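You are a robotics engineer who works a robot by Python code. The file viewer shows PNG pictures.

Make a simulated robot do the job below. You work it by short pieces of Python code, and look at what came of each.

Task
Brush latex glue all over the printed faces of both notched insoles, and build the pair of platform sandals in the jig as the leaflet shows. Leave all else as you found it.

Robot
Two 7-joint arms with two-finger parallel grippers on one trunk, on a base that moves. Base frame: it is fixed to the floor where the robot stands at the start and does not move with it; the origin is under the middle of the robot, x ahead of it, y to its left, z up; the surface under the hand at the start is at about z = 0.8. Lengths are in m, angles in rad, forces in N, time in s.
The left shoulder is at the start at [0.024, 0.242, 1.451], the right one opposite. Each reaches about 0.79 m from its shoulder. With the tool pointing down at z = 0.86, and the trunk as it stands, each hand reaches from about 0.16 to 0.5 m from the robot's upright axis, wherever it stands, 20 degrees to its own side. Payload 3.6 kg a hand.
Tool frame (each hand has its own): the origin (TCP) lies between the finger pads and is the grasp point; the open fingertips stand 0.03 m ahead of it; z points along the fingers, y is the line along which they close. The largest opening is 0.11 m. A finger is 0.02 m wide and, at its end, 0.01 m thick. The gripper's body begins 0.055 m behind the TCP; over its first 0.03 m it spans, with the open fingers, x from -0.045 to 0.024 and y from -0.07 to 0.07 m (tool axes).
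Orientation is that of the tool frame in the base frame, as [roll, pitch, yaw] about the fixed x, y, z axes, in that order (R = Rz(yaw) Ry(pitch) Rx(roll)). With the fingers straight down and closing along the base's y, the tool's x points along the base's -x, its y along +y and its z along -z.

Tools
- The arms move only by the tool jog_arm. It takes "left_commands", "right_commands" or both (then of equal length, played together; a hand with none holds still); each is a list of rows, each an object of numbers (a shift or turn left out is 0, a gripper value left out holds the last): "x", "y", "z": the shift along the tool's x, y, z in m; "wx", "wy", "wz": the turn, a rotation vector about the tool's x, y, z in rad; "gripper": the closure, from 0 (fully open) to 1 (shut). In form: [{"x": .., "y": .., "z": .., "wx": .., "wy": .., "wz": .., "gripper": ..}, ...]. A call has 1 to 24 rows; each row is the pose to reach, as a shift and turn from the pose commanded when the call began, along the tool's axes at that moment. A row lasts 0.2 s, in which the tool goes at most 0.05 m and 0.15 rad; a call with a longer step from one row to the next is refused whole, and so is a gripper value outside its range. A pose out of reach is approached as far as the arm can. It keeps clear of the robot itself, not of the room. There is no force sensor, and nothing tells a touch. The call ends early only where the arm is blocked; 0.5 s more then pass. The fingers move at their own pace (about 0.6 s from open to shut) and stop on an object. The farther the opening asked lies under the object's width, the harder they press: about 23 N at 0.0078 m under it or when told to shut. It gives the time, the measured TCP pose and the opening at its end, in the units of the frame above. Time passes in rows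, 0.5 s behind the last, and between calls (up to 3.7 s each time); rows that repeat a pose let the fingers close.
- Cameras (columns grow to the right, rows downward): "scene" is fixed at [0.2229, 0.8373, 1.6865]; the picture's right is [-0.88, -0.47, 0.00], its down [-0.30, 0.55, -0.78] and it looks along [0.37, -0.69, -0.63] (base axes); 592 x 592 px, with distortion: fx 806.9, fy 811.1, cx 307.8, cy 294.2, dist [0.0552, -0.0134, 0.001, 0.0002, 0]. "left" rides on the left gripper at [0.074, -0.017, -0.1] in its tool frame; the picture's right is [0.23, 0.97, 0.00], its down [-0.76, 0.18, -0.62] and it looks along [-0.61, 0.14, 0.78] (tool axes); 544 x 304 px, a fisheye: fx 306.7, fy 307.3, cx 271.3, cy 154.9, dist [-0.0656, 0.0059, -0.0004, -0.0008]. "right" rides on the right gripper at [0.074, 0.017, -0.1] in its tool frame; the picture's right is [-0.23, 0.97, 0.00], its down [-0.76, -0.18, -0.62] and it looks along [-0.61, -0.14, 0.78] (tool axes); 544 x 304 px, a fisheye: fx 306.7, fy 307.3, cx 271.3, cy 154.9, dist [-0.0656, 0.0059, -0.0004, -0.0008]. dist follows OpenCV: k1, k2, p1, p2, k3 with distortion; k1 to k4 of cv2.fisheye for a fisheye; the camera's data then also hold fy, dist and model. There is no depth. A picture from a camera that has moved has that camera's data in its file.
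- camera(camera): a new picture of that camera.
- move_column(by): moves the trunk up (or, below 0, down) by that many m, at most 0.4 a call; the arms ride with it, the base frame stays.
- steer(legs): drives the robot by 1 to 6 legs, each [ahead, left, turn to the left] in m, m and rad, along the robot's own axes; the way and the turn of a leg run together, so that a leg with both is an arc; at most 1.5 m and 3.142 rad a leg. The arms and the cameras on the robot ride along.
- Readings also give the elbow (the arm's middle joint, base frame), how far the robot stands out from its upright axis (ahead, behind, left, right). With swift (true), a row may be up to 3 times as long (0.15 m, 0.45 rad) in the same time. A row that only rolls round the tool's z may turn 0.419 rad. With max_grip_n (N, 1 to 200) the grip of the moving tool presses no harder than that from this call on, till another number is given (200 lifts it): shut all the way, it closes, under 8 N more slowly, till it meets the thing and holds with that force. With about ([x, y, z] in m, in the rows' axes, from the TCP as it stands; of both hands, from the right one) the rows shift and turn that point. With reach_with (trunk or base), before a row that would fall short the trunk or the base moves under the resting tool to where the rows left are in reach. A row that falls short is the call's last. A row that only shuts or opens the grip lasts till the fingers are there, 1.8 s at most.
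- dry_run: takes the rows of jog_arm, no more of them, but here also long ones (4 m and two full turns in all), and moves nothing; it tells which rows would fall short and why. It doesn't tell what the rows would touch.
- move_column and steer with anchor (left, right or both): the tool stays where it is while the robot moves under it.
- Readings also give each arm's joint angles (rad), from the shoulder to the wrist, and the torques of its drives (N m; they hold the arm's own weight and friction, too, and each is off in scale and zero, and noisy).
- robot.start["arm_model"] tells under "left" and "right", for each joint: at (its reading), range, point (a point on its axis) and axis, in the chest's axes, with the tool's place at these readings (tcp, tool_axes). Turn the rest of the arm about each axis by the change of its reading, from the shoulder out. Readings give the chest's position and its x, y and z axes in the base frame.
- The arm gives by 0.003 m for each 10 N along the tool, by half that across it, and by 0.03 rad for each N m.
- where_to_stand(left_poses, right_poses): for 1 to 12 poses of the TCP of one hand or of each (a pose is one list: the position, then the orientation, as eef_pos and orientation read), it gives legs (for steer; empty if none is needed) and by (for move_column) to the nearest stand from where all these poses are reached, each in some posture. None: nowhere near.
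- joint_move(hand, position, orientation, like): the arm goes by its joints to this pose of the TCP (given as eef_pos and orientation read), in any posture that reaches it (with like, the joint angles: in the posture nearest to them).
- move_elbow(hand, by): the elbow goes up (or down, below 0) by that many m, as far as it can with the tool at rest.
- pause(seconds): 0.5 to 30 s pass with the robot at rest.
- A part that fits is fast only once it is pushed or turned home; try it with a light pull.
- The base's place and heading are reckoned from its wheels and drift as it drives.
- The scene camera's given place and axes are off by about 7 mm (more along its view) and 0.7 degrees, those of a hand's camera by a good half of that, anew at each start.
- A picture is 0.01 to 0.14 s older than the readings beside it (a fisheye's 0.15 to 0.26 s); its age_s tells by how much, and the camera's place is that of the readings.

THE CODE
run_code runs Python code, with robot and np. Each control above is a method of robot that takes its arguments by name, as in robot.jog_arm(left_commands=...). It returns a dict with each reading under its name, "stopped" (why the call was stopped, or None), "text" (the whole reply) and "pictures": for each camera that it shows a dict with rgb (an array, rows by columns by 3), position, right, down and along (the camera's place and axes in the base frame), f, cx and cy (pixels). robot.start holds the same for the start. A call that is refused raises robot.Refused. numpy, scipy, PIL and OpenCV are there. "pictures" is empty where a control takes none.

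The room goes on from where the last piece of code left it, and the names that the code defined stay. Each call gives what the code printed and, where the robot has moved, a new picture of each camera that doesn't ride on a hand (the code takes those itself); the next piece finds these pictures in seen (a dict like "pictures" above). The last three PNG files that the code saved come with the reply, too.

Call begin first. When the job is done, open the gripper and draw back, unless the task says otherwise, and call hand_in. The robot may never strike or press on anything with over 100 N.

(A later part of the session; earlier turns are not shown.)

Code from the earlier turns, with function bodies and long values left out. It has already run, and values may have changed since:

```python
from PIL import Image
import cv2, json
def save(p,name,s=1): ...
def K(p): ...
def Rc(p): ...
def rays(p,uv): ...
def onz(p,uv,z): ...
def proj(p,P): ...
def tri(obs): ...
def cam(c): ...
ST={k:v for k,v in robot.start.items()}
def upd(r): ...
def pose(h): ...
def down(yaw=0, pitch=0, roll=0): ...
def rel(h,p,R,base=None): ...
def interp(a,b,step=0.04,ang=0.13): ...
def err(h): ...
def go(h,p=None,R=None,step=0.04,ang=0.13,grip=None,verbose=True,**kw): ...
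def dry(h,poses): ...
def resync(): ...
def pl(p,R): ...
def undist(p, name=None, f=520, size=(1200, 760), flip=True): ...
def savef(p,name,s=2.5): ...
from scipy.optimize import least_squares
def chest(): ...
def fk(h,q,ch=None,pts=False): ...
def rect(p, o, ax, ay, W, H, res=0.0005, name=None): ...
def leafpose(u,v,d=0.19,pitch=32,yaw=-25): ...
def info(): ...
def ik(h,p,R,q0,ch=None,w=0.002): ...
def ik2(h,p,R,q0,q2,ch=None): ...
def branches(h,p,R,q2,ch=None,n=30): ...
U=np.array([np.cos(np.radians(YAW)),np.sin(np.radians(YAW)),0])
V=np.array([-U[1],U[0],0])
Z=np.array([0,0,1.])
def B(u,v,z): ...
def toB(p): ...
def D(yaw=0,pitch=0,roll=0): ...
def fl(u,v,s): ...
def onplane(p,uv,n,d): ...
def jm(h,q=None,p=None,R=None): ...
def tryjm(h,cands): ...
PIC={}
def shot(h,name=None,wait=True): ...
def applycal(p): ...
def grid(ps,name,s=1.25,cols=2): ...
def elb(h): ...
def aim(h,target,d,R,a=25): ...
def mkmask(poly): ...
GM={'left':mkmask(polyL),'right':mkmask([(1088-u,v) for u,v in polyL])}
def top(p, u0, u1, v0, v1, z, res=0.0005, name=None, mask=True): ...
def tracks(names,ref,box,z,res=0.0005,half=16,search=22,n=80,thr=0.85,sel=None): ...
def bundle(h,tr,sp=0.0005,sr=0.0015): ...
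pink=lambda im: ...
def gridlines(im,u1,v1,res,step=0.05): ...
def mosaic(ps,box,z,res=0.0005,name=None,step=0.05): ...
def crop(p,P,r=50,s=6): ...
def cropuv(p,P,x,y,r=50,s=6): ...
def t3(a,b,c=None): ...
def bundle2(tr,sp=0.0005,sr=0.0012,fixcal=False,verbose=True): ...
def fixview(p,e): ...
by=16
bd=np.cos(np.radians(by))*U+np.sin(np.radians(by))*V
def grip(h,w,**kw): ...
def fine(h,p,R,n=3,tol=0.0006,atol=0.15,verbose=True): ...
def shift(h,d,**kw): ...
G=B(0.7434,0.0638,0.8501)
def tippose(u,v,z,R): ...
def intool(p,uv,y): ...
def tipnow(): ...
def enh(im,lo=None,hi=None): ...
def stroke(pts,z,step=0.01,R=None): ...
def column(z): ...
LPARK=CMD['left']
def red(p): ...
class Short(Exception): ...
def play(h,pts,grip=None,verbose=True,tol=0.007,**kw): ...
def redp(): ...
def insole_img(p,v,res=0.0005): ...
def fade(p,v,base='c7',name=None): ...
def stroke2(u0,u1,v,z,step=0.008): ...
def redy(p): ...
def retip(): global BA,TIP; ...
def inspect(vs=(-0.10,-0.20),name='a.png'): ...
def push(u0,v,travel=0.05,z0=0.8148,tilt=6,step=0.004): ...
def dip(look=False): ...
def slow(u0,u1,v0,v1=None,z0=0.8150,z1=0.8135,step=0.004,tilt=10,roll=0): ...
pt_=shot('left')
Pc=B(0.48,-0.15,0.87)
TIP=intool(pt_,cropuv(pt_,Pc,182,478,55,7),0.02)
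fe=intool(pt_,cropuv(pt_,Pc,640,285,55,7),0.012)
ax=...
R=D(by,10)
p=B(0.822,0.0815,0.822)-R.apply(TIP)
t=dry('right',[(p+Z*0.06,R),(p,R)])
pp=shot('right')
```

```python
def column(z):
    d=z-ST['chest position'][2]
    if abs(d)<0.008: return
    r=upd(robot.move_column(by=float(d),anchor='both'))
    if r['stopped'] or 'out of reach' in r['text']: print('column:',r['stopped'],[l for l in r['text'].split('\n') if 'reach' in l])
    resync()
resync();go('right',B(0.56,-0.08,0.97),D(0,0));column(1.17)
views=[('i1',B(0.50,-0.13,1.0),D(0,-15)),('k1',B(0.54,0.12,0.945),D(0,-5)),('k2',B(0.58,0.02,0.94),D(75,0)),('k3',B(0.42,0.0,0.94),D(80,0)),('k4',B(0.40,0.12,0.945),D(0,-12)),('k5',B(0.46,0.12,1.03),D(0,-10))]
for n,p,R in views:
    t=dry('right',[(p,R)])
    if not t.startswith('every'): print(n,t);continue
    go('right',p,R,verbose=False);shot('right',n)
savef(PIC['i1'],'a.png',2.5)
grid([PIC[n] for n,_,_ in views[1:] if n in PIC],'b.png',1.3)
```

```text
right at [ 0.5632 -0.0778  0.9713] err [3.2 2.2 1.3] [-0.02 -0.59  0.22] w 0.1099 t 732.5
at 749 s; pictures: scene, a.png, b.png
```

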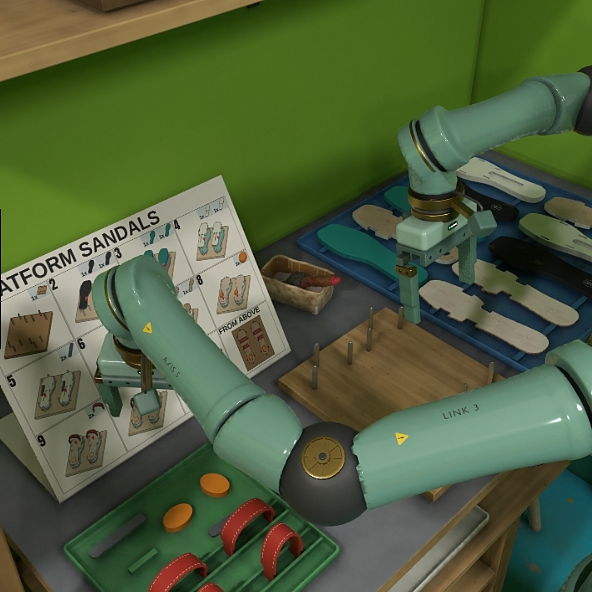

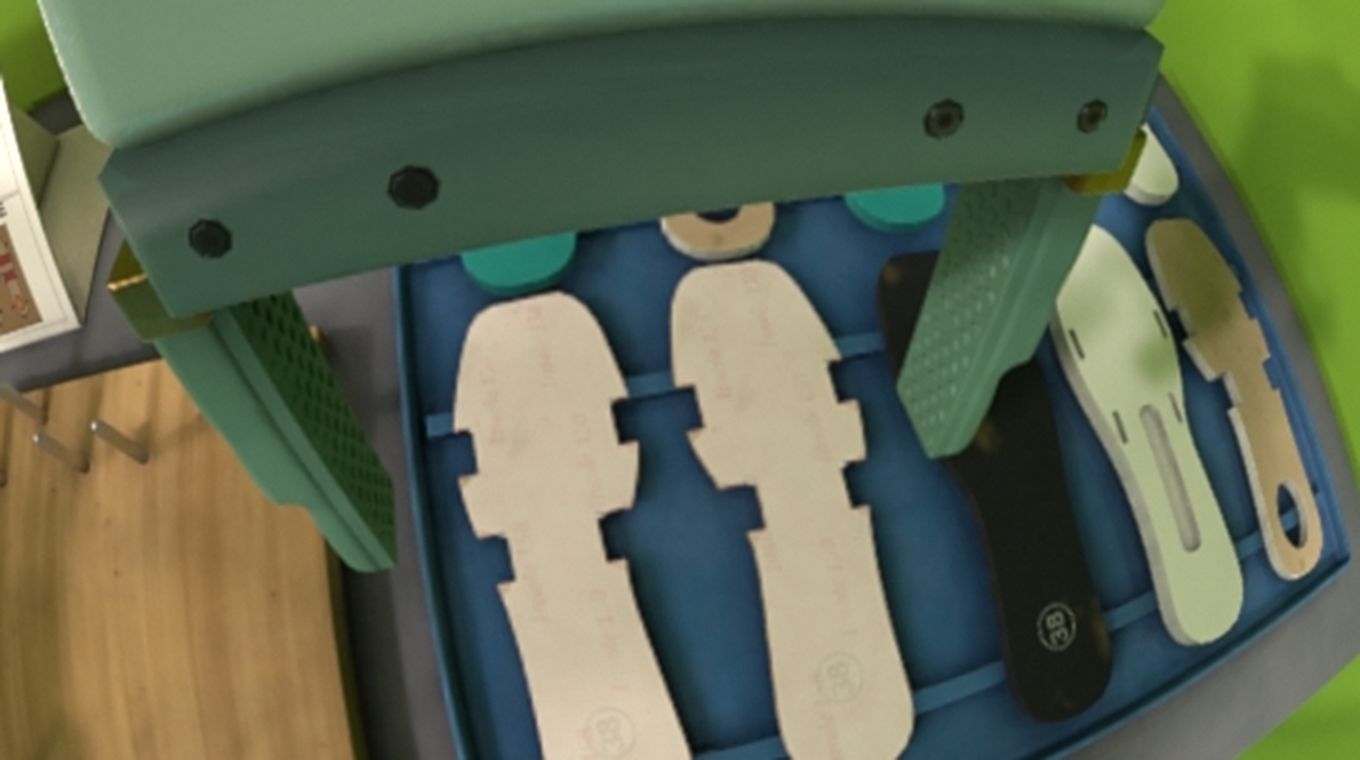

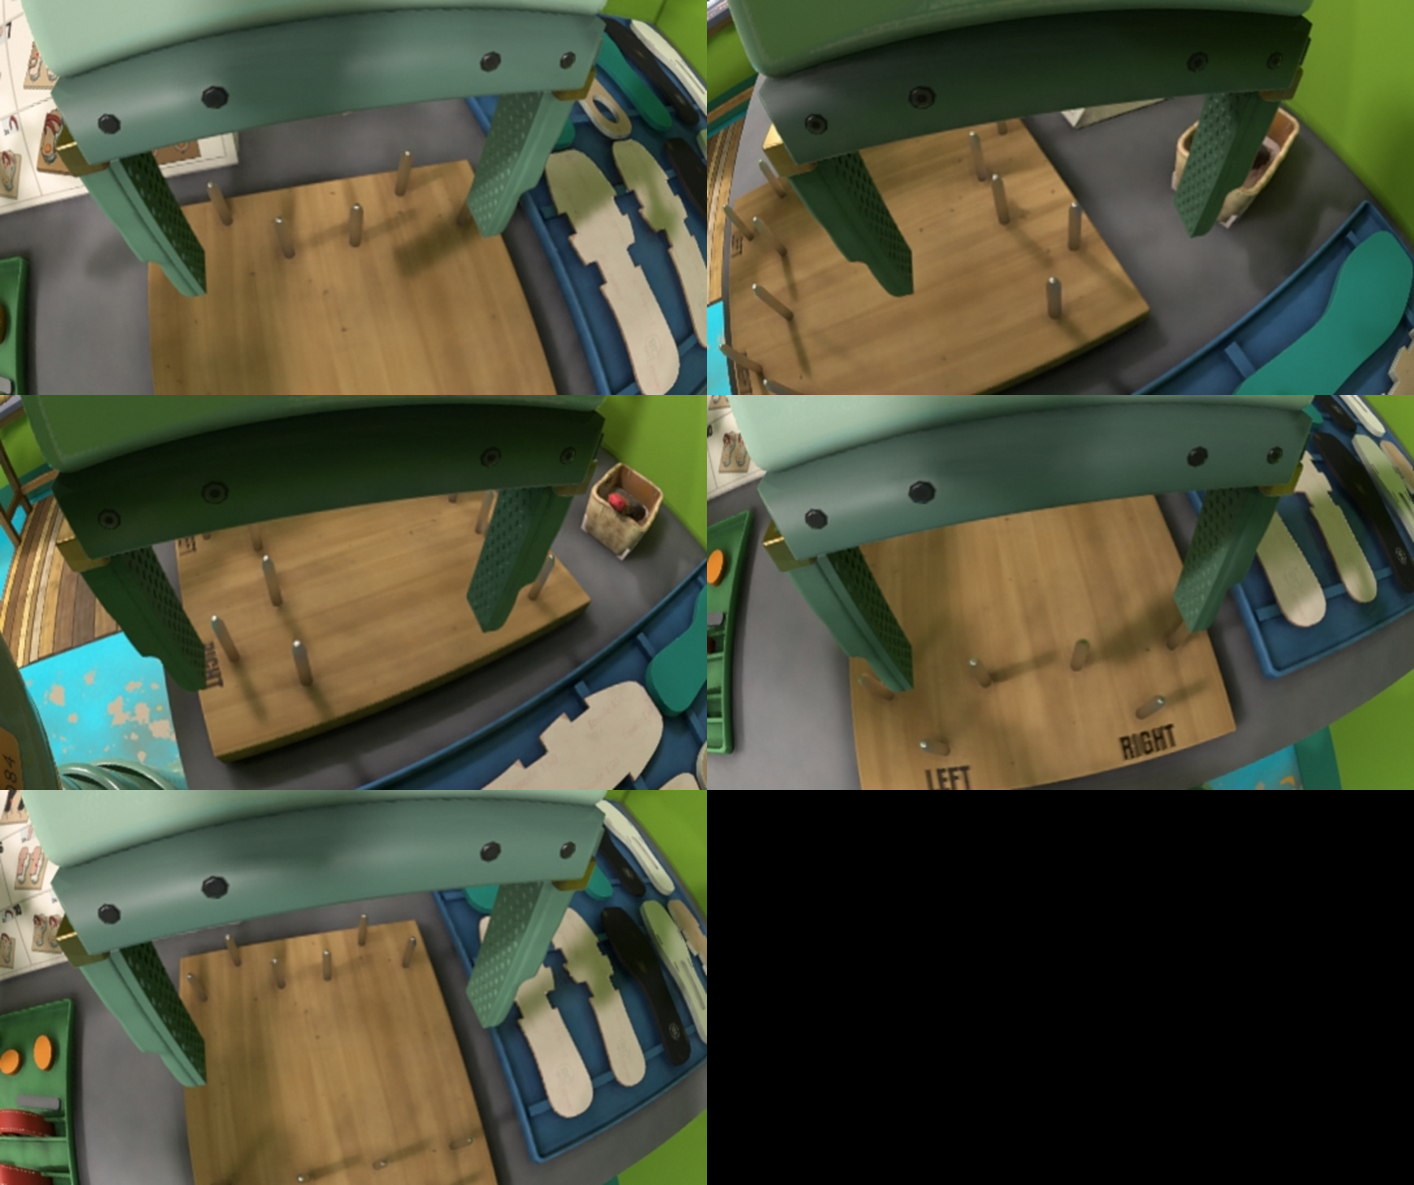

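```python
jn=['k1','k2','k3','k4','k5','j1','j2','j3','j4','jl1','jl2']
for k in jn: applycal(PIC[k])
# tops of the pins: bright tips, started from the stitched map
pin0={'Lt':(0.620,0.186),'Lto':(0.587,0.224),'Lti':(0.586,0.146),'Lho':(0.412,0.224),'Lhi':(0.410,0.157),'Lh':(0.371,0.191),
      'Rt':(0.617,0.0625),'Rti':(0.585,0.103),'Rto':(0.585,0.025),'Rhi':(0.409,0.099),'Rho':(0.407,0.032),'Rh':(0.369,0.067)}
def pinmap(p):
    f=cv2.GaussianBlur(p['rgb'].astype(np.float32),(0,0),0.6)+2
    return np.log(f[...,2]/f[...,0])
PM={k:pinmap(PIC[k]) for k in jn}
from scipy.ndimage import map_coordinates
def pinscore(p,pm,u,v,r=0.003,z0=0.824,z1=0.850):
    c=B(u,v,0);d=c-p['position'];d[2]=0
    if np.linalg.norm(d)<0.035: return None
    n=np.cross(Z,d/np.linalg.norm(d));zs=np.linspace(z0,z1,10)
    offs=np.array([-1.9,-1.45,-0.6,0,0.6,1.45,1.9])*r
    P=c+zs[:,None,None]*Z+offs[None,:,None]*n
    uv=proj(p,P.reshape(-1,3))
    if (uv<2).any() or (uv[:,0]>541).any() or (uv[:,1]>301).any() or GM[p['hand']][uv[:,1].astype(int),uv[:,0].astype(int)].any(): return None
    s=map_coordinates(pm,uv.T[::-1],order=1).reshape(10,7)
    s=np.minimum(s,-0.45)
    return (s[:,2:5].mean(1)-s[:,[0,1,5,6]].mean(1)).mean(),n
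def pinlines(p,pm,u,v):
    o=pinscore(p,pm,u,v)
    if o is None: return None
    n=toB(o[1])[:2];ts=np.arange(-0.005,0.0051,0.00025);sc=[]
    for t in ts:
        s=pinscore(p,pm,u+n[0]*t,v+n[1]*t);sc.append(np.nan if s is None else s[0])
    sc=np.array(sc)
    if np.isnan(sc).mean()>0.3: return None
    i=np.nanargmax(sc)
    if sc[i]<0.06 or i in(0,len(ts)-1): return None
    w=np.nan_to_num(np.clip(sc-0.6*sc[i],0,None));t=(w*ts).sum()/w.sum()
    return n,n@np.array([u,v])+t,sc[i]
PIN={};LINES={}
for name,(u,v) in pin0.items():
    L={k:pinlines(PIC[k],PM[k],u,v) for k in jn};L={k:l for k,l in L.items() if l};LINES[name]=L
    A=np.array([l[0] for l in L.values()]);b=np.array([l[1] for l in L.values()])
    x=np.linalg.lstsq(A,b,rcond=None)[0];PIN[name]=x
    print(name,x,{k:round(float(r)*1000,1) for k,r in zip(L,A@x-b)})
```

```text
Traceback (most recent call last):
  File "code83", line 39, in <module>
    x=np.linalg.lstsq(A,b,rcond=None)[0];PIN[name]=x
      ~~~~~~~~~~~~~~~^^^^^^^^^^^^^^^^
numpy.linalg.LinAlgError: 1-dimensional array given. Array must be two-dimensional
at 749 s; pictures: none, as the robot has not moved
```

```python
k='k1';pm=PM[k];print(np.percentile(pm[20:100,150:350],[5,50,95]))
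ims=[]
for k in('k1','k4'):
    im=top(PIC[k],*((0.55,0.68) if k=='k1' else (0.33,0.46)),0.0,0.26,0.82,0.0002)[0];ims.append(gridlines(im,0.68 if k=='k1' else 0.46,0.26,0.0002,0.02))
Image.fromarray(np.vstack(ims)).save('a.png')
Image.fromarray(np.clip((PM['k1'][::-1,::-1]+1.3)*300,0,255).astype(np.uint8)).resize((1088,608)).save('b.png')
```

```text
[-0.829  -0.7447 -0.6935]
at 749 s; pictures: a.png, b.png
```

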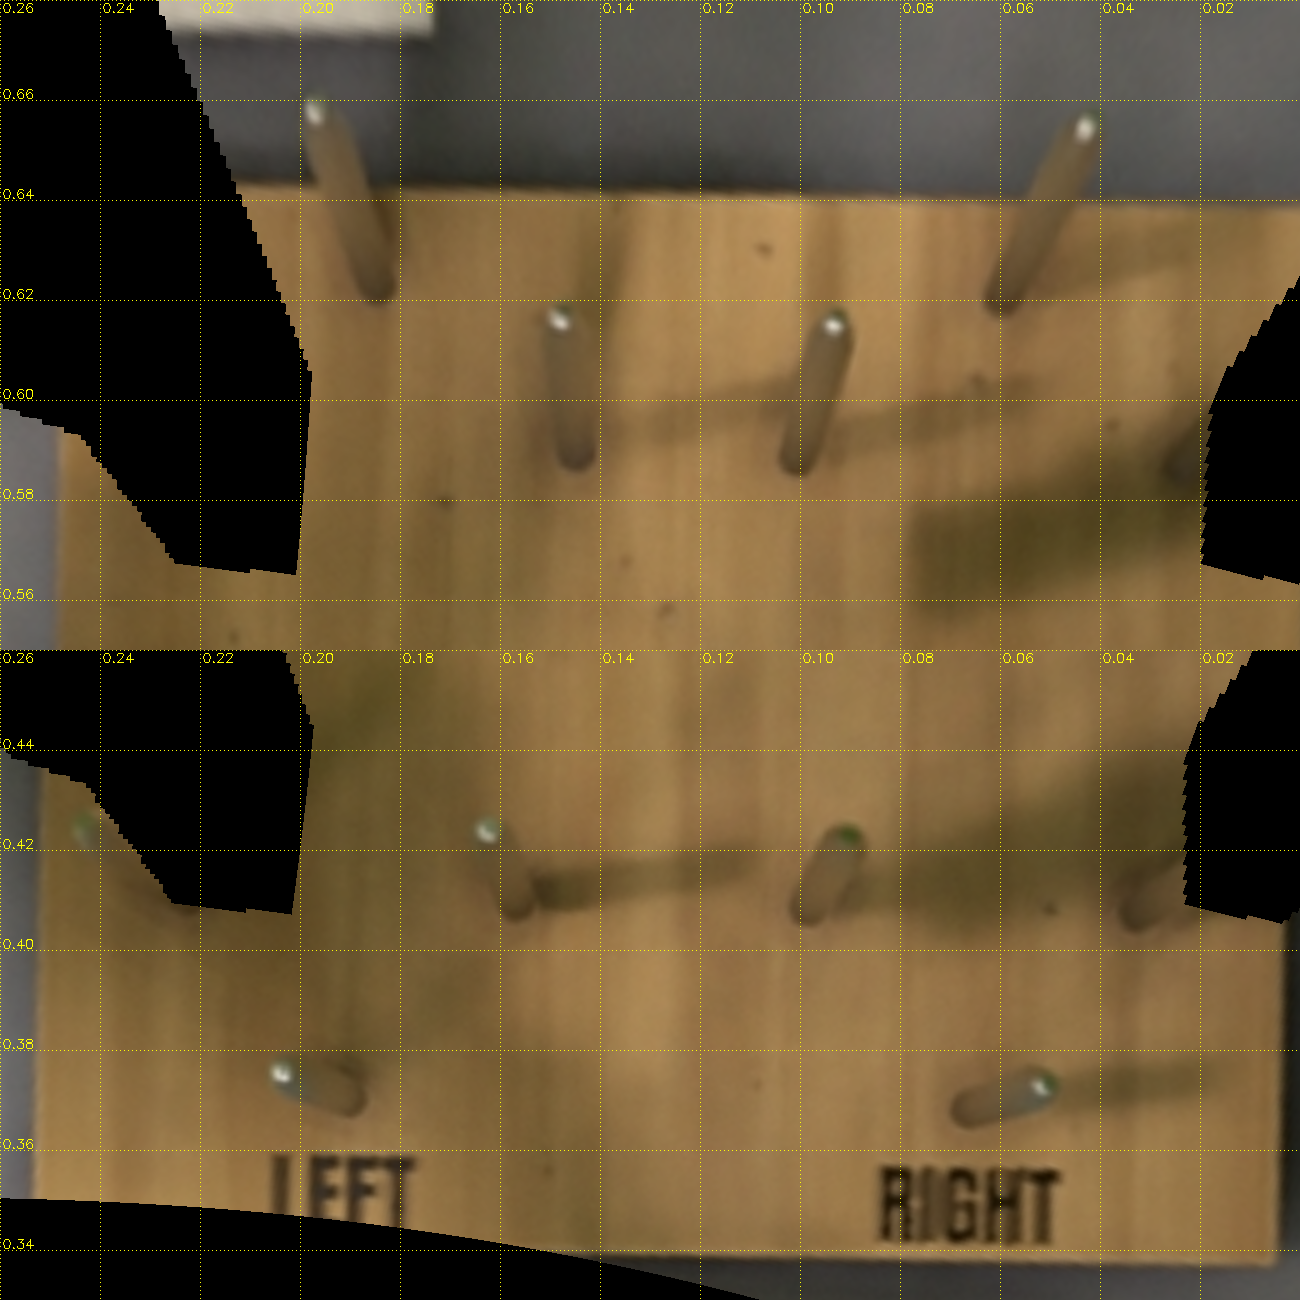

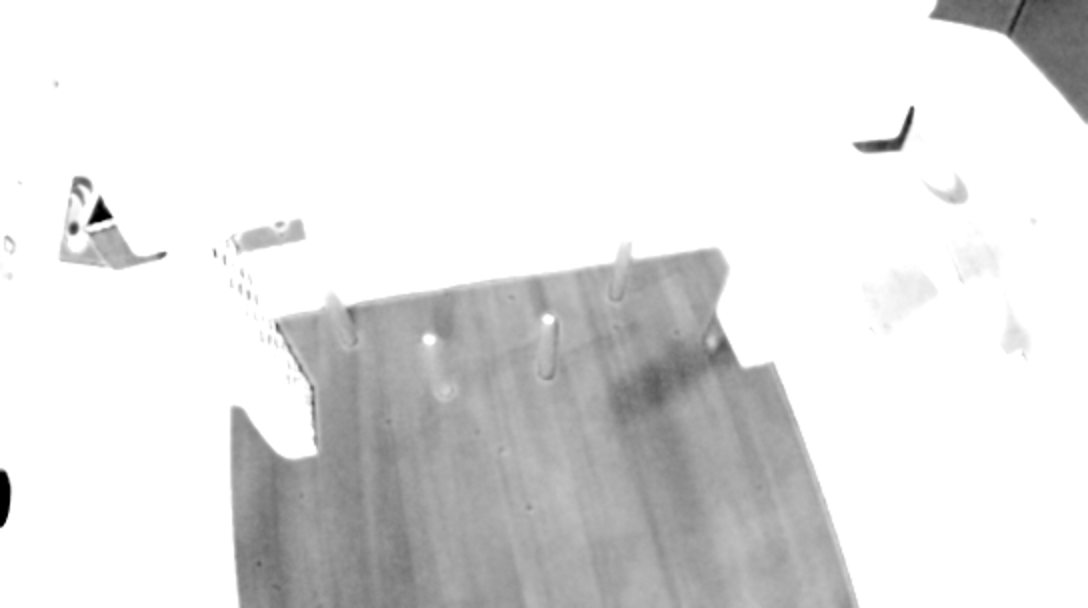

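```python
def tracks2(names,pts,z,res=0.0004,half=14,search=14,thr=0.7):
    out=[];w=(half+search+1)*res
    for (u,v),ref in pts:
        box=(u-w,u+w+res,v-w-res,v+w);G={}
        for k in names:
            im,ok=top(PIC[k],u-w-res,u+w,v-w-res,v+w,z,res)
            if ok.all():
                g=np.log(im[...,0].astype(np.float32)+5);G[k]=cv2.GaussianBlur(g,(0,0),1.2)-cv2.GaussianBlur(g,(0,0),6)
        if ref not in G: continue
        c=half+search+1;tp=G[ref][c-half:c+half+1,c-half:c+half+1];ob={}
        for k in G:
            s=cv2.matchTemplate(G[k],tp,cv2.TM_CCOEFF_NORMED);j,i=np.unravel_index(s.argmax(),s.shape)
            if s.max()<thr or min(i,j)==0 or max(i,j)>=min(s.shape)-1: continue
            di=0.5*(s[j,i-1]-s[j,i+1])/(s[j,i-1]-2*s[j,i]+s[j,i+1]);dj=0.5*(s[j-1,i]-s[j+1,i])/(s[j-1,i]-2*s[j,i]+s[j+1,i])
            ob[k]=proj(PIC[k],B(u-(j+dj-search-1)*res,v-(i+di-search-1)*res,z))[0]
        if len(ob)>=3: out.append((B(u,v,z),ob))
    return out
pts=[((0.630,0.107),'k1'),((0.5795,0.171),'k1'),((0.568,0.135),'k1'),((0.558,0.127),'k1'),((0.595,0.0375),'k1'),((0.5525,0.213),'k1'),((0.531,0.121),'k1'),((0.408,0.05),'k4'),((0.373,0.1085),'k4'),((0.349,0.08),'k4'),((0.349,0.067),'k4'),((0.349,0.053),'k4'),((0.351,0.183),'jl2'),((0.351,0.195),'jl2'),((0.338,0.005),'k4'),((0.637,-0.002),'j4'),((0.640,0.248),'j4')]
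tr=tracks2(jn,pts,0.821)
c,X,E=bundle2(tr,fixcal=True,sp=0.0007,sr=0.0015)
for (P,ob),x in zip(tr,X): print(toB(x),list(ob))
for k in E: print(k,np.round(E[k]*1000,1))
```

```text
cal [ 4.9288 -0.9602 -8.0379] [-0.3727  0.0182  0.2623]
cal [-3.4133 -1.2487 -3.9816] [-0.2158 -0.0962  0.1609]
rms 0.41481072987845924 10 view err sd [0.3982 0.6007 0.4134 0.7332 0.562  0.3054]
[0.6274 0.1085 0.8218] ['k1', 'k2', 'k5', 'j3', 'j4', 'jl1']
[0.5772 0.1722 0.8217] ['k1', 'k2', 'k5', 'j2', 'j3', 'j4', 'jl1']
[0.5659 0.1363 0.8219] ['k1', 'k2', 'k5', 'j2', 'j3', 'j4', 'jl1']
[0.5558 0.1284 0.8221] ['k1', 'k2', 'k3', 'k5', 'j2', 'j3', 'j4', 'jl1']
[0.5932 0.0391 0.8212] ['k1', 'k5', 'j2']
[0.5289 0.1224 0.822 ] ['k1', 'k3', 'k5', 'j1', 'j2', 'j3', 'j4', 'jl1', 'jl2']
[0.4082 0.0501 0.8224] ['k4', 'k5', 'j1', 'j2', 'jl2']
[0.3736 0.1085 0.8223] ['k2', 'k3', 'k4', 'j1', 'j3']
[0.3494 0.0668 0.8221] ['k2', 'k4', 'j1']
[0.3384 0.0049 0.8215] ['k3', 'k4', 'j1']
j1 [-0.7  0.3 -0.5 -0.3 -1.1 -0.1]
j2 [-0.6  0.1 -0.2 -0.1 -0.7 -0.2]
j3 [-0.  -0.4  0.1  0.3  0.3 -0.7]
j4 [ 0.3 -0.3 -0.5  0.3  0.5  0.1]
jl1 [-0.   0.4 -0.  -0.6 -0.1  0.2]
jl2 [ 0.1  0.4  0.1 -0.6  0.2 -0.1]
k1 [ 0.7 -1.4 -0.6  1.6  0.8 -0.2]
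k2 [ 0.  -0.8  0.7  0.9 -0.7  0.1]
k3 [-0.2  0.  -0.2 -0.1 -0.2  0.1]
k4 [-0.1  0.5 -0.1 -0.5 -0.3  0.2]
k5 [ 0.4  0.6  0.6 -1.1  0.5  0.6]
at 749 s; pictures: none, as the robot has not moved
```

```python
for k in E: fixview(PIC[k],E[k])
ZB=0.822
def pinmap(p):
    f=cv2.GaussianBlur(p['rgb'].astype(np.float32),(0,0),0.5)+2
    return -np.log(f[...,0])+1.0*np.minimum(np.log(f[...,2]/f[...,0]),-0.55)
PM={k:pinmap(PIC[k]) for k in jn}
def pinscore(p,pm,u,v,r=0.0035,z0=0.824,z1=0.845):
    c=B(u,v,0);d=c-p['position'];d[2]=0
    if np.linalg.norm(d)<0.04: return None
    n=np.cross(Z,d/np.linalg.norm(d));zs=np.linspace(z0,z1,10)
    offs=np.array([-1.5,-1.25,-0.7,0,0.7,1.25,1.5])*r
    P=c+zs[:,None,None]*Z+offs[None,:,None]*n
    uv=proj(p,P.reshape(-1,3))
    if (uv<2).any() or (uv[:,0]>541).any() or (uv[:,1]>301).any() or GM[p['hand']][uv[:,1].astype(int),uv[:,0].astype(int)].any(): return None
    s=map_coordinates(pm,uv.T[::-1],order=1).reshape(10,7)
    return np.median((s[:,2]-s[:,1])+(s[:,4]-s[:,5])),n
for name,(u,v) in pin0.items():
    L={k:pinlines(PIC[k],PM[k],u,v) for k in jn};L={k:l for k,l in L.items() if l};LINES[name]=L
    if len(L)<2: print(name,'few',L);PIN[name]=np.array([u,v]);continue
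    A=np.array([l[0] for l in L.values()]);b=np.array([l[1] for l in L.values()])
    x=least_squares(lambda x:A@x-b,[u,v],loss='soft_l1',f_scale=0.0003).x;PIN[name]=x
    print(name,x,{k:round(float(r)*1000,1) for k,r in zip(L,A@x-b)})
ims=[]
for k,u1 in(('k1',0.67),('k4',0.45)):
    im=top(PIC[k],u1-0.11,u1,0.0,0.26,ZB,0.0002,mask=False)[0].copy()
    for x in PIN.values(): cv2.circle(im,(int(round((0.26-x[1])/0.0002)),int(round((u1-x[0])/0.0002))),17,(0,255,255),1)
    ims.append(im)
Image.fromarray(np.vstack(ims)).save('a.png')
```

```text
Lt [0.618  0.1854] {'k1': -0.3, 'k5': -0.3, 'j4': 0.2, 'jl1': 0.4}
Lto few {}
Lti [0.5868 0.1464] {'k1': -0.6, 'k2': 0.1, 'k5': -0.7, 'j2': 0.4, 'j3': -0.1, 'j4': 0.4, 'jl1': 0.1}
Lho [0.4115 0.2218] {'j1': 0.0, 'j2': 0.0, 'jl2': -0.0}
Lhi [0.4125 0.1532] {'k2': -0.0, 'jl2': -0.0}
Lh [0.3705 0.191 ] {'k2': -0.8, 'k4': -0.3, 'j1': 0.3, 'jl2': 0.5}
Rt [0.6174 0.0617] {'k1': 0.3, 'k2': 0.2, 'k5': 0.4, 'j3': -0.3, 'j4': -0.1, 'jl1': -0.4}
Rti [0.5857 0.1023] {'k1': 0.0, 'k2': -0.0, 'k5': -0.1, 'j2': 0.6, 'j3': 0.0, 'j4': -0.0, 'jl1': -0.5}
Rto [0.5843 0.0254] {'k2': 0.0, 'k5': 0.3, 'j2': -0.3}
Rhi [0.4088 0.0995] {'k2': -0.5, 'k3': 0.2, 'j1': 0.1, 'j2': -3.7, 'jl2': 0.1}
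Rho [0.4076 0.0253] {'k3': -0.9, 'k5': 0.2, 'j1': -0.5, 'j3': 0.5, 'jl2': 0.1}
Rh [0.3681 0.0665] {'k2': -0.9, 'k3': 0.1, 'k4': -0.1, 'j1': 0.7, 'j3': 0.4}
at 749 s; pictures: a.png
```

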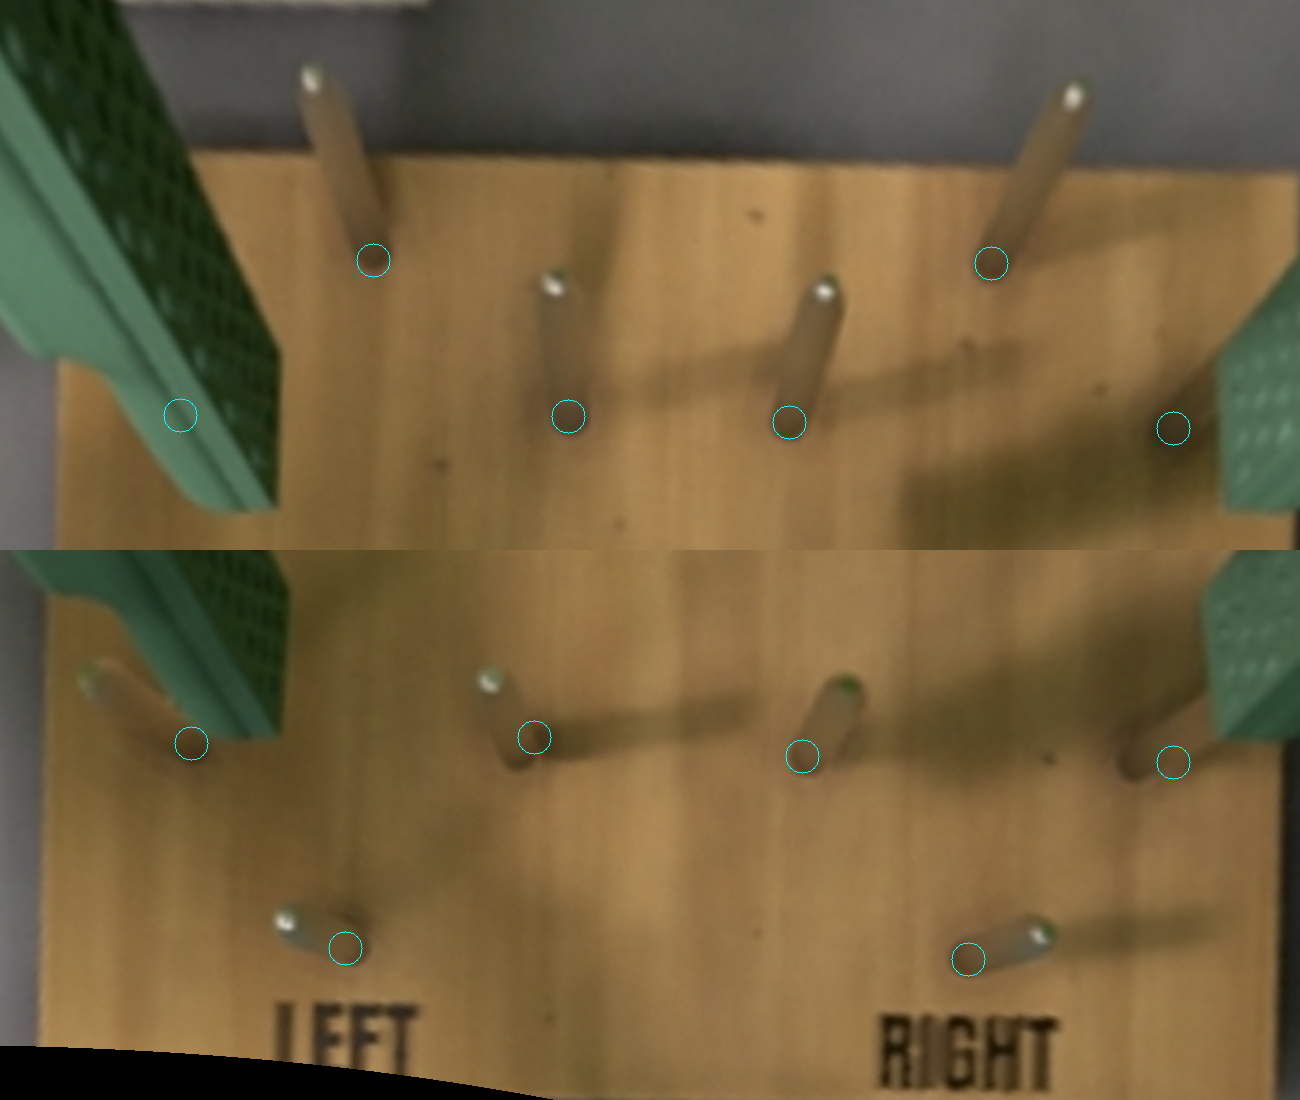

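```python
PIN=dict(Lt=(0.6188,0.1854),Rt=(0.6175,0.0618),Lh=(0.3706,0.1904),Rh=(0.3682,0.0663),Lti=(0.5863,0.1464),Rti=(0.5855,0.1022),Rto=(0.5842,0.0254),Lto=(0.5875,0.2232),Lhi=(0.4094,0.156),Lho=(0.4103,0.2218),Rhi=(0.4086,0.0994),Rho=(0.4076,0.0328))
def widths(p,box,z,kind,res=0.0002):
    im,ok=top(p,*box,z,res);f=im.astype(np.float32)
    s={'pink':f[...,0],'teal':f[...,1]-f[...,2]}[kind]
    s=cv2.GaussianBlur(s,(0,0),1.5);thr=(np.percentile(s[ok],15)+np.percentile(s[ok],80))/2
    m=(s>thr).astype(np.uint8);n,l,st,_=cv2.connectedComponentsWithStats(m);m=(l==1+st[1:,4].argmax()).astype(np.uint8)
    c=max(cv2.findContours(m,cv2.RETR_EXTERNAL,cv2.CHAIN_APPROX_NONE)[0],key=len)[:,0]
    return np.c_[box[1]-c[:,1]*res,box[3]-c[:,0]*res]
import matplotlib;matplotlib.use('Agg');import matplotlib.pyplot as plt
C={'teal2':widths(PIC['t2'],(0.625,0.89,-0.345,-0.255),0.8215,'teal'),'teal1':widths(PIC['t4'],(0.625,0.89,-0.148,-0.055),0.8215,'teal'),'teal1b':widths(PIC['t3'],(0.625,0.89,-0.148,-0.055),0.8215,'teal'),
   'in1':widths(PIC['insp10'],(0.36,0.645,-0.148,-0.05),0.8154,'pink'),'in1c':widths(PIC['c7'],(0.36,0.63,-0.148,-0.055),0.8154,'pink'),'in2':widths(PIC['insp20'],(0.355,0.63,-0.248,-0.15),0.8154,'pink')}
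fig,ax=plt.subplots(figsize=(16,6.5))
for k,c in C.items():
    u0,u1=c[:,0].min(),c[:,0].max();x=c[:,0]-u1+0.12
    def mid(xx): s=np.abs(x-xx)<0.0006;return (c[s,1].min()+c[s,1].max())/2
    a,b=mid(-0.085),mid(0.07);y=c[:,1]-(a+(b-a)*(x+0.085)/0.155)
    if k in('teal1','teal1b','in2'): y=-y
    print(k,u1-u0,np.degrees((b-a)/0.155));ax.plot(x*1000,y*1000,lw=0.8,label=k);C[k]=np.c_[x,y]
ax.set_aspect(1);ax.legend();ax.grid();fig.tight_layout();fig.savefig('a.png',dpi=90)
```

```text
Traceback (most recent call last):
  File "code87", line 10, in <module>
    import matplotlib;matplotlib.use('Agg');import matplotlib.pyplot as plt
    ^^^^^^^^^^^^^^^^^
ModuleNotFoundError: No module named 'matplotlib'
at 749 s; pictures: none, as the robot has not moved
```

```python
C={'teal2':widths(PIC['t2'],(0.625,0.89,-0.345,-0.255),0.8215,'teal'),'teal1':widths(PIC['t4'],(0.625,0.89,-0.148,-0.055),0.8215,'teal'),'teal1b':widths(PIC['t3'],(0.625,0.89,-0.148,-0.055),0.8215,'teal'),
   'in1':widths(PIC['insp10'],(0.36,0.636,-0.148,-0.05),0.8154,'pink'),'in1c':widths(PIC['c7'],(0.36,0.63,-0.148,-0.055),0.8154,'pink'),'in2':widths(PIC['insp20'],(0.355,0.63,-0.248,-0.15),0.8154,'pink')}
img=np.full((600,1560,3),255,np.uint8);cols=[(255,0,0),(0,160,0),(0,0,255),(0,0,0),(200,120,0),(200,0,200)]
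for x in range(-120,121,10): cv2.line(img,(780+x*6,0),(780+x*6,599),(225,225,225),1);cv2.putText(img,str(x),(780+x*6-10,590),0,0.4,(0,0,0))
for y in range(-40,41,10): cv2.line(img,(0,300-y*6),(1559,300-y*6),(225,225,225),1)
for i,(k,c) in enumerate(list(C.items())):
    u0,u1=c[:,0].min(),c[:,0].max();x=c[:,0]-u1+0.12
    def mid(xx): s=np.abs(x-xx)<0.0006;return (c[s,1].min()+c[s,1].max())/2
    a,b=mid(-0.085),mid(0.07);y=c[:,1]-(a+(b-a)*(x+0.085)/0.155)
    if k in('teal1','teal1b','in2'): y=-y
    print(k,u1-u0,np.degrees((b-a)/0.155));C[k]=np.c_[x,y]
    cv2.polylines(img,[np.c_[780+x*6000,300-y*6000].round().astype(np.int32)],True,cols[i],1,cv2.LINE_AA);cv2.putText(img,k,(20+100*i,20),0,0.6,cols[i])
Image.fromarray(img).save('a.png')
```

```text
teal2 0.253 -0.443580228488392
teal1 0.25539999999999996 1.2937756664244406
teal1b 0.25160000000000005 0.40661520944767726
in1 0.23939999999999995 0.6653703427325777
in1c 0.23959999999999998 -0.07393003808139866
in2 0.24 -0.7393003808139661
at 749 s; pictures: a.png
```

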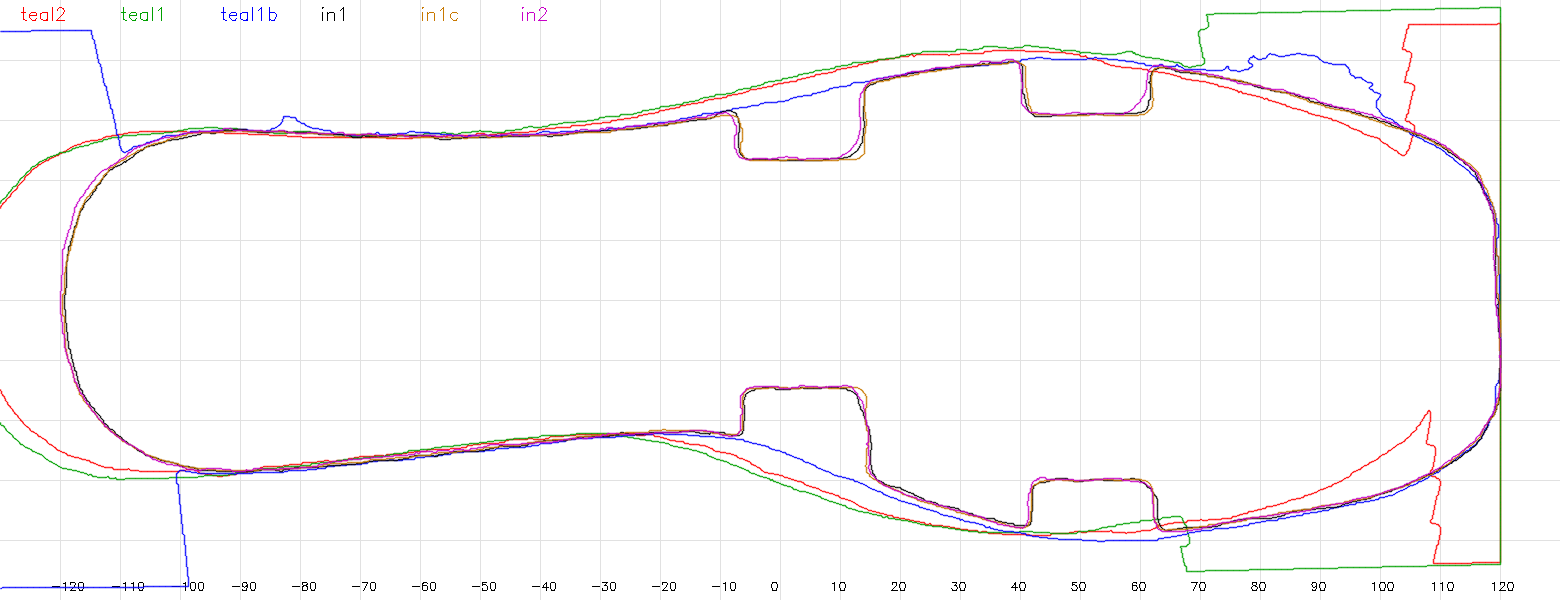

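```python
from scipy.interpolate import splprep,splev
from scipy.optimize import minimize
allp=np.vstack([C[k] for k in('in1','in1c','in2')]);allp[:,0]-=0.0002
def resamp(P,n):
    P=np.vstack([P,P[:1]]);s=np.r_[0,np.cumsum(np.linalg.norm(np.diff(P,axis=0),axis=1))];t=np.linspace(0,s[-1],n,endpoint=False)
    return np.c_[np.interp(t,s,P[:,0]),np.interp(t,s,P[:,1])]
x=allp[:,0];keep=~(((x>-0.0095)&(x<0.0175))|((x>0.038)&(x<0.066)));P=allp[keep]
ang=np.arctan2(P[:,1],P[:,0]*0.3);bins=np.linspace(-np.pi,np.pi,161);pts=[]
for a,b in zip(bins[:-1],bins[1:]):
    s=(ang>=a)&(ang<b)
    if s.sum()>8: pts.append(P[s].mean(0))
pts=np.array(pts);pts=np.vstack([pts,pts[:1]])
tck,_=splprep(pts.T,s=len(pts)*(0.00012)**2,per=1);SOLE=resamp(np.array(splev(np.linspace(0,1,2000),tck)).T[:-1],220)
def normals(P):
    t=np.roll(P,-1,0)-np.roll(P,1,0);n=np.c_[t[:,1],-t[:,0]];n/=np.linalg.norm(n,axis=1)[:,None]
    return n if (P[:,0]*np.roll(P[:,1],-1)-P[:,1]*np.roll(P[:,0],-1)).sum()>0 else -n
def mir(P,s): return P*np.array([1,s])
def rot2(a): a=np.radians(a);return np.array([[np.cos(a),-np.sin(a)],[np.sin(a),np.cos(a)]])
def place2(P,x): return P@rot2(x[2]).T+np.array(x[:2])
SD=resamp(SOLE,4000);SLOT={}
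for nm,s in(('L',1),('R',-1)):
    pins=np.array([v for k,v in PIN.items() if k[0]==nm])
    f=lambda x:np.array([np.linalg.norm(place2(mir(SD,s),x)-q,axis=1).min() for q in pins])-x[3]
    r=least_squares(f,[*pins.mean(0),-1.1,0.005],x_scale=[1e-3,1e-3,.3,1e-3],diff_step=1e-3);SLOT[nm]=r.x[:3];print(nm,r.x,r.fun*1000)
def featimg(p,sig):
    key=('feat',sig)
    if key not in p: p[key]=cv2.GaussianBlur(np.sqrt(p['rgb'].astype(np.float32)+4),(0,0),sig)
    return p[key]
def edgescore(p,P3,N3,sig=0.8,occ=None):
    uv=proj(p,P3);d=proj(p,P3+N3*0.001)-uv;t=proj(p,P3+np.cross(Z,N3)*0.001)-uv;t/=np.linalg.norm(t,axis=1)[:,None]+1e-9;n=np.c_[t[:,1],-t[:,0]]
    ok=(uv[:,0]>3)&(uv[:,0]<540)&(uv[:,1]>3)&(uv[:,1]<300)
    m=p.get('mask',GM[p['hand']]);iu=np.clip(uv,0,[543,303]).astype(int);ok&=m[iu[:,1],iu[:,0]]==0
    F=featimg(p,sig);a=(uv+n*sig*1.1).astype(np.float32);b=(uv-n*sig*1.1).astype(np.float32)
    g=np.stack([map_coordinates(F[...,c],a.T[::-1],order=1,mode='nearest')-map_coordinates(F[...,c],b.T[::-1],order=1,mode='nearest') for c in range(3)],1)
    return np.sqrt(np.linalg.norm(g,axis=1))*ok,ok
def outline3(T,x,z):
    P=place2(T,x);N=normals(T)@rot2(x[2]).T
    return P[:,:1]*U+P[:,1:]*V+z*Z,N[:,:1]*U+N[:,1:]*V
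def solescore(ps,T,x,zt,zb,sig,sel=None):
    s=0
    for p in ps:
        P,N=outline3(T,x,zt)
        if sel is not None: P,N=P[sel],N[sel]
        s+=edgescore(p,P,N,sig)[0].sum()
        if zb is not None:
            vis=((p['position']-P)*N).sum(1)>0.03
            if vis.any(): s+=0.5*edgescore(p,P[vis]+(zb-zt)*Z,N[vis],sig)[0].sum()
    return s/len(T)
NOTCH=~(((SOLE[:,0]>-0.009)&(SOLE[:,0]<0.017))|((SOLE[:,0]>0.038)&(SOLE[:,0]<0.066)))
def fitsole(ps,T,x0,zt,zb=None,sel=None,fitz=False,sigs=(2.5,1.3,0.8)):
    ps=[PIC[p] if isinstance(p,str) else p for p in ps];sc=np.array([1e-3,1e-3,0.5,1e-3][:4 if fitz else 3]);x=np.array(list(x0[:3])+([zt] if fitz else []),float)
    for sig in sigs:
        r=minimize(lambda y:-solescore(ps,T,y*sc,y[3]*1e-3 if fitz else zt,zb,sig,sel),x/sc,method='Nelder-Mead',options=dict(xatol=0.03,fatol=1e-4,initial_simplex=np.vstack([x/sc,x/sc+np.eye(len(x))*sig*0.7])));x=r.x*sc
    return x,-r.fun
PARTS={'teal1':((0.758,-0.101,0),0.822,['t3','t4','p1','p2']),'cork1':((0.756,-0.199,0),0.821,['t3','t4','t2']),'teal2':((0.758,-0.299,0),0.822,['t2','t3','t4']),'black1':((0.757,-0.396,0),0.819,['t2','t3','t4']),'white1':((0.758,-0.494,0),0.825,['t2','t3','t4']),
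 'black2':((0.50,-0.299,0),0.819,['t1','c7','i1','c3']),'white2':((0.501,-0.398,0),0.825,['t1','c7','i1','c0']),'cork2':((0.501,-0.495,0),0.821,['t1','c7','i1','c0'])}
for k,(x0,z,ps) in PARTS.items():
    print(k,[(s,*fitsole(ps,mir(SOLE,s),x0,z,0.8125,NOTCH if 'cork' in k else None,True)) for s in(1,-1)])
```

```text
L [ 0.495   0.1874 -1.0628  0.0048] [-0.166  -0.0937  0.1563  0.1721 -0.0319 -0.0367]
R [ 0.4931  0.0645 -1.0235  0.0051] [ 0.1516  0.078  -0.1669 -0.1819  0.058   0.0612]
teal1 [(1, array([ 0.7565, -0.1023,  0.3893,  0.8226]), np.float64(3.1330392360687256)), (-1, array([ 0.7568, -0.1013,  0.5566,  0.8223]), np.float64(4.645319938659668))]
cork1 [(1, array([ 0.7565, -0.2003, -0.3989,  0.8182]), np.float64(4.365532398223877)), (-1, array([ 0.7561, -0.1989,  0.2278,  0.8187]), np.float64(3.1990606784820557))]
teal2 [(1, array([ 0.7584, -0.2991, -0.0787,  0.8205]), np.float64(3.131660223007202)), (-1, array([ 0.7577, -0.2985, -0.101 ,  0.8212]), np.float64(2.4833288192749023))]
black1 [(1, array([ 0.7576, -0.3979, -0.4313,  0.8186]), np.float64(3.1769754886627197)), (-1, array([ 0.7576, -0.3972, -0.7608,  0.8156]), np.float64(2.552797555923462))]
white1 [(1, array([ 0.7578, -0.4948,  0.8147,  0.8245]), np.float64(4.416559219360352)), (-1, array([ 0.7579, -0.4942,  0.8655,  0.8243]), np.float64(5.142676830291748))]
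black2 [(1, array([ 0.5017, -0.3003,  1.1843,  0.8198]), np.float64(2.9619312286376953)), (-1, array([ 0.5015, -0.2996,  0.8359,  0.8193]), np.float64(3.6572415828704834))]
white2 [(1, array([ 0.5013, -0.398 , -0.1582,  0.8246]), np.float64(7.38845682144165)), (-1, array([ 0.5011, -0.3965, -0.3903,  0.8247]), np.float64(5.81266975402832))]
cork2 [(1, array([ 0.502 , -0.4957, -0.0016,  0.8174]), np.float64(5.095530033111572)), (-1, array([ 0.5024, -0.4947,  0.5407,  0.8129]), np.float64(5.520134449005127))]
at 749 s; pictures: none, as the robot has not moved
```

```python
def fingerpts(w,s):
    out=[]
    for z,t in((0.03,0.010),(0.008,0.013),(0.008,0.018),(-0.055,0.024)):
        for x in(-0.0105,0.0105):
            for y in(w/2,w/2+t): out.append([x,s*y,z])
    return np.array(out)
BODY={'right':mkmask([(40,0),(80,115),(78,160),(88,235),(105,265),(165,262),(245,238),(490,185),(775,145),(890,158),(915,145),(935,45),(925,0)]),'left':mkmask([(168,0),(172,45),(192,125),(215,160),(335,157),(600,187),(845,235),(955,285),(995,275),(1022,180),(995,135),(1050,0)])}
def setmask(p,dil=7):
    m=np.zeros((304,544),np.uint8);pt,Rt=p['tcp']
    for s in(1,-1): cv2.fillConvexPoly(m,cv2.convexHull(proj(p,pt+Rt.apply(fingerpts(p['width'],s))).round().astype(np.int32)),1)
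    p['mask']=cv2.dilate(m,np.ones((dil,dil)))|BODY[p['hand']]
def big(p,s=3): return np.ascontiguousarray(np.array(Image.fromarray(p['rgb'][::-1,::-1]).resize((544*s,304*s),Image.BICUBIC)))
def draw(im,p,P,s=3,col=(255,255,0),closed=True,dots=False):
    uv=proj(p,P);q=np.c_[(543-uv[:,0]+0.5)*s-0.5,(303-uv[:,1]+0.5)*s-0.5]
    if dots:
        for a in q: cv2.circle(im,(int(round(a[0])),int(round(a[1]))),1,col,-1)
    else: cv2.polylines(im,[(q*8).round().astype(np.int32)],closed,col,1,cv2.LINE_AA,3)
ims=[]
for k in('k1','jl1'):
    p=PIC[k];applycal(p);im=big(p);pt,Rt=p['tcp'];w=p['width']
    for s in(1,-1):
        draw(im,p,pt+Rt.apply([[-.01,s*w/2,-0.04],[-.01,s*w/2,.03],[.01,s*w/2,.03],[.01,s*w/2,-0.04]]),closed=False)
        draw(im,p,pt+Rt.apply([[.01,s*w/2,.03],[.01,s*(w/2+.01),.03]]),closed=False)
    ims.append(im[300:760])
Image.fromarray(np.vstack(ims)).save('a.png')
for gx in(-0.035,-0.03,-0.025,-0.02):
    best=[]
    for a in np.arange(-2,9,0.25):
        Q=(SD-[gx,0.003])@rot2(a);s=np.abs(Q[:,0])<0.01;best.append((Q[s,1].max()-Q[s,1].min(),a,(Q[s,1].max()+Q[s,1].min())/2+0.003))
    print(gx,min(best))
print('wall',toB(onz(PIC['t1'],[fl(765,760-456,1.5),fl(740,680-456,1.5)],0.8)))
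```

```text
-0.035 (np.float64(0.05150468137018965), np.float64(3.75), np.float64(0.0022769430316816634))
-0.03 (np.float64(0.051024317320222466), np.float64(4.75), np.float64(0.0028435648926658863))
-0.025 (np.float64(0.05200791268504213), np.float64(3.5), np.float64(0.003385304363905565))
-0.02 (np.float64(0.05354824980540434), np.float64(2.25), np.float64(0.0038307270312867613))
wall [[ 0.4756 -0.6365  0.8   ]
 [ 0.5618 -0.6221  0.8   ]]
at 749 s; pictures: a.png
```

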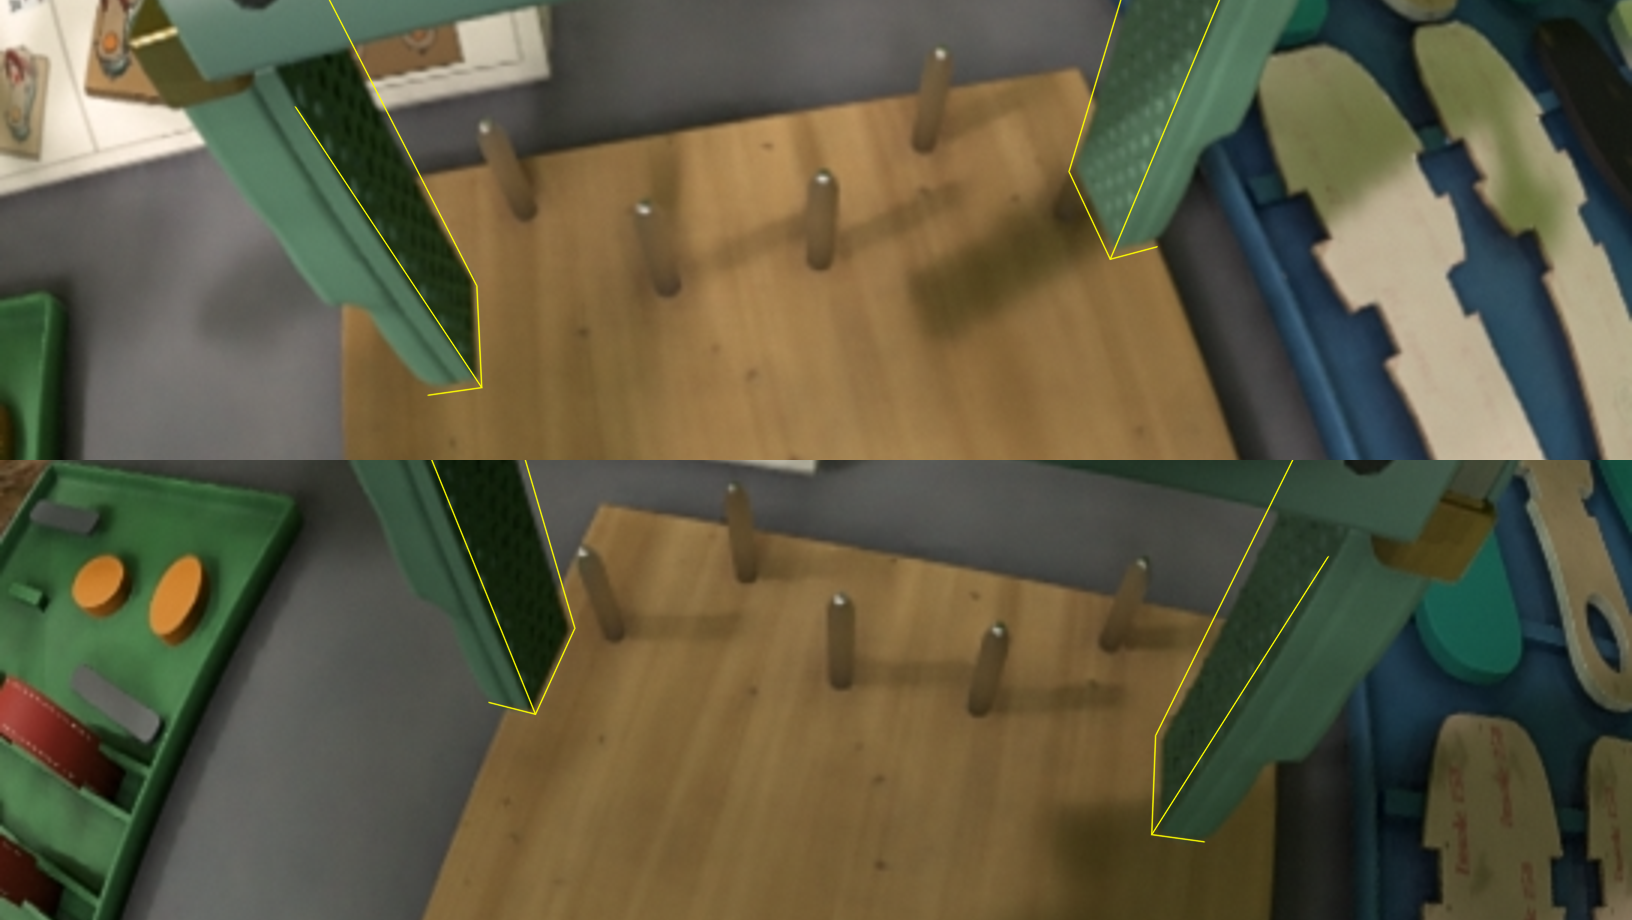

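```python
GX=-0.031
def grasp_pose(x,s,ztip,pitch):
    # ztip: height of the fingertips' lowest corner
    g=place2(np.array([[GX,0.0028*s]]),x)[0];R=D(x[2]+4.5*s,pitch)
    tipc=B(g[0],g[1],ztip+0.01*abs(np.sin(np.radians(pitch))))
    return tipc-R.apply([0,0,0.03])+U*0.0*pitch,R
go('right',B(0.58,-0.15,0.98),D(0,5),verbose=False);column(1.125)
for pt in(0,8,15):
    for nm,x,s in(('black1',(0.7576,-0.398,0),1),('white1',(0.758,-0.494,0),-1),('L',SLOT['L'],1),('R',SLOT['R'],-1),('black2',(0.5015,-0.2996,0),-1)):
        p,R=grasp_pose(x,s,0.813 if len(nm)>1 else 0.823,pt)
        print(pt,nm,dry('right',[(p+Z*0.07,R),(p,R)])[:170])
```

```text
0 black1 every row is in reach
0 white1 right hand would fall short: row 1, 2 (row 1: the arm is stretched; short by 0.038 m and 0.017 rad; the last pose is in reach with the trunk moved by -0.1 m; with reach_w
0 L every row is in reach
0 R every row is in reach
0 black2 every row is in reach
8 black1 every row is in reach
8 white1 right hand would fall short: row 2 (row 2: the arm is stretched; short by 0.059 m and 0.0 rad; the last pose is in reach with the trunk moved by -0.15 m; with reach_with 
8 L every row is in reach
8 R every row is in reach
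8 black2 every row is in reach
15 black1 every row is in reach
15 white1 every row is in reach
15 L every row is in reach
15 R every row is in reach
15 black2 every row is in reach
at 752 s; pictures: scene
```

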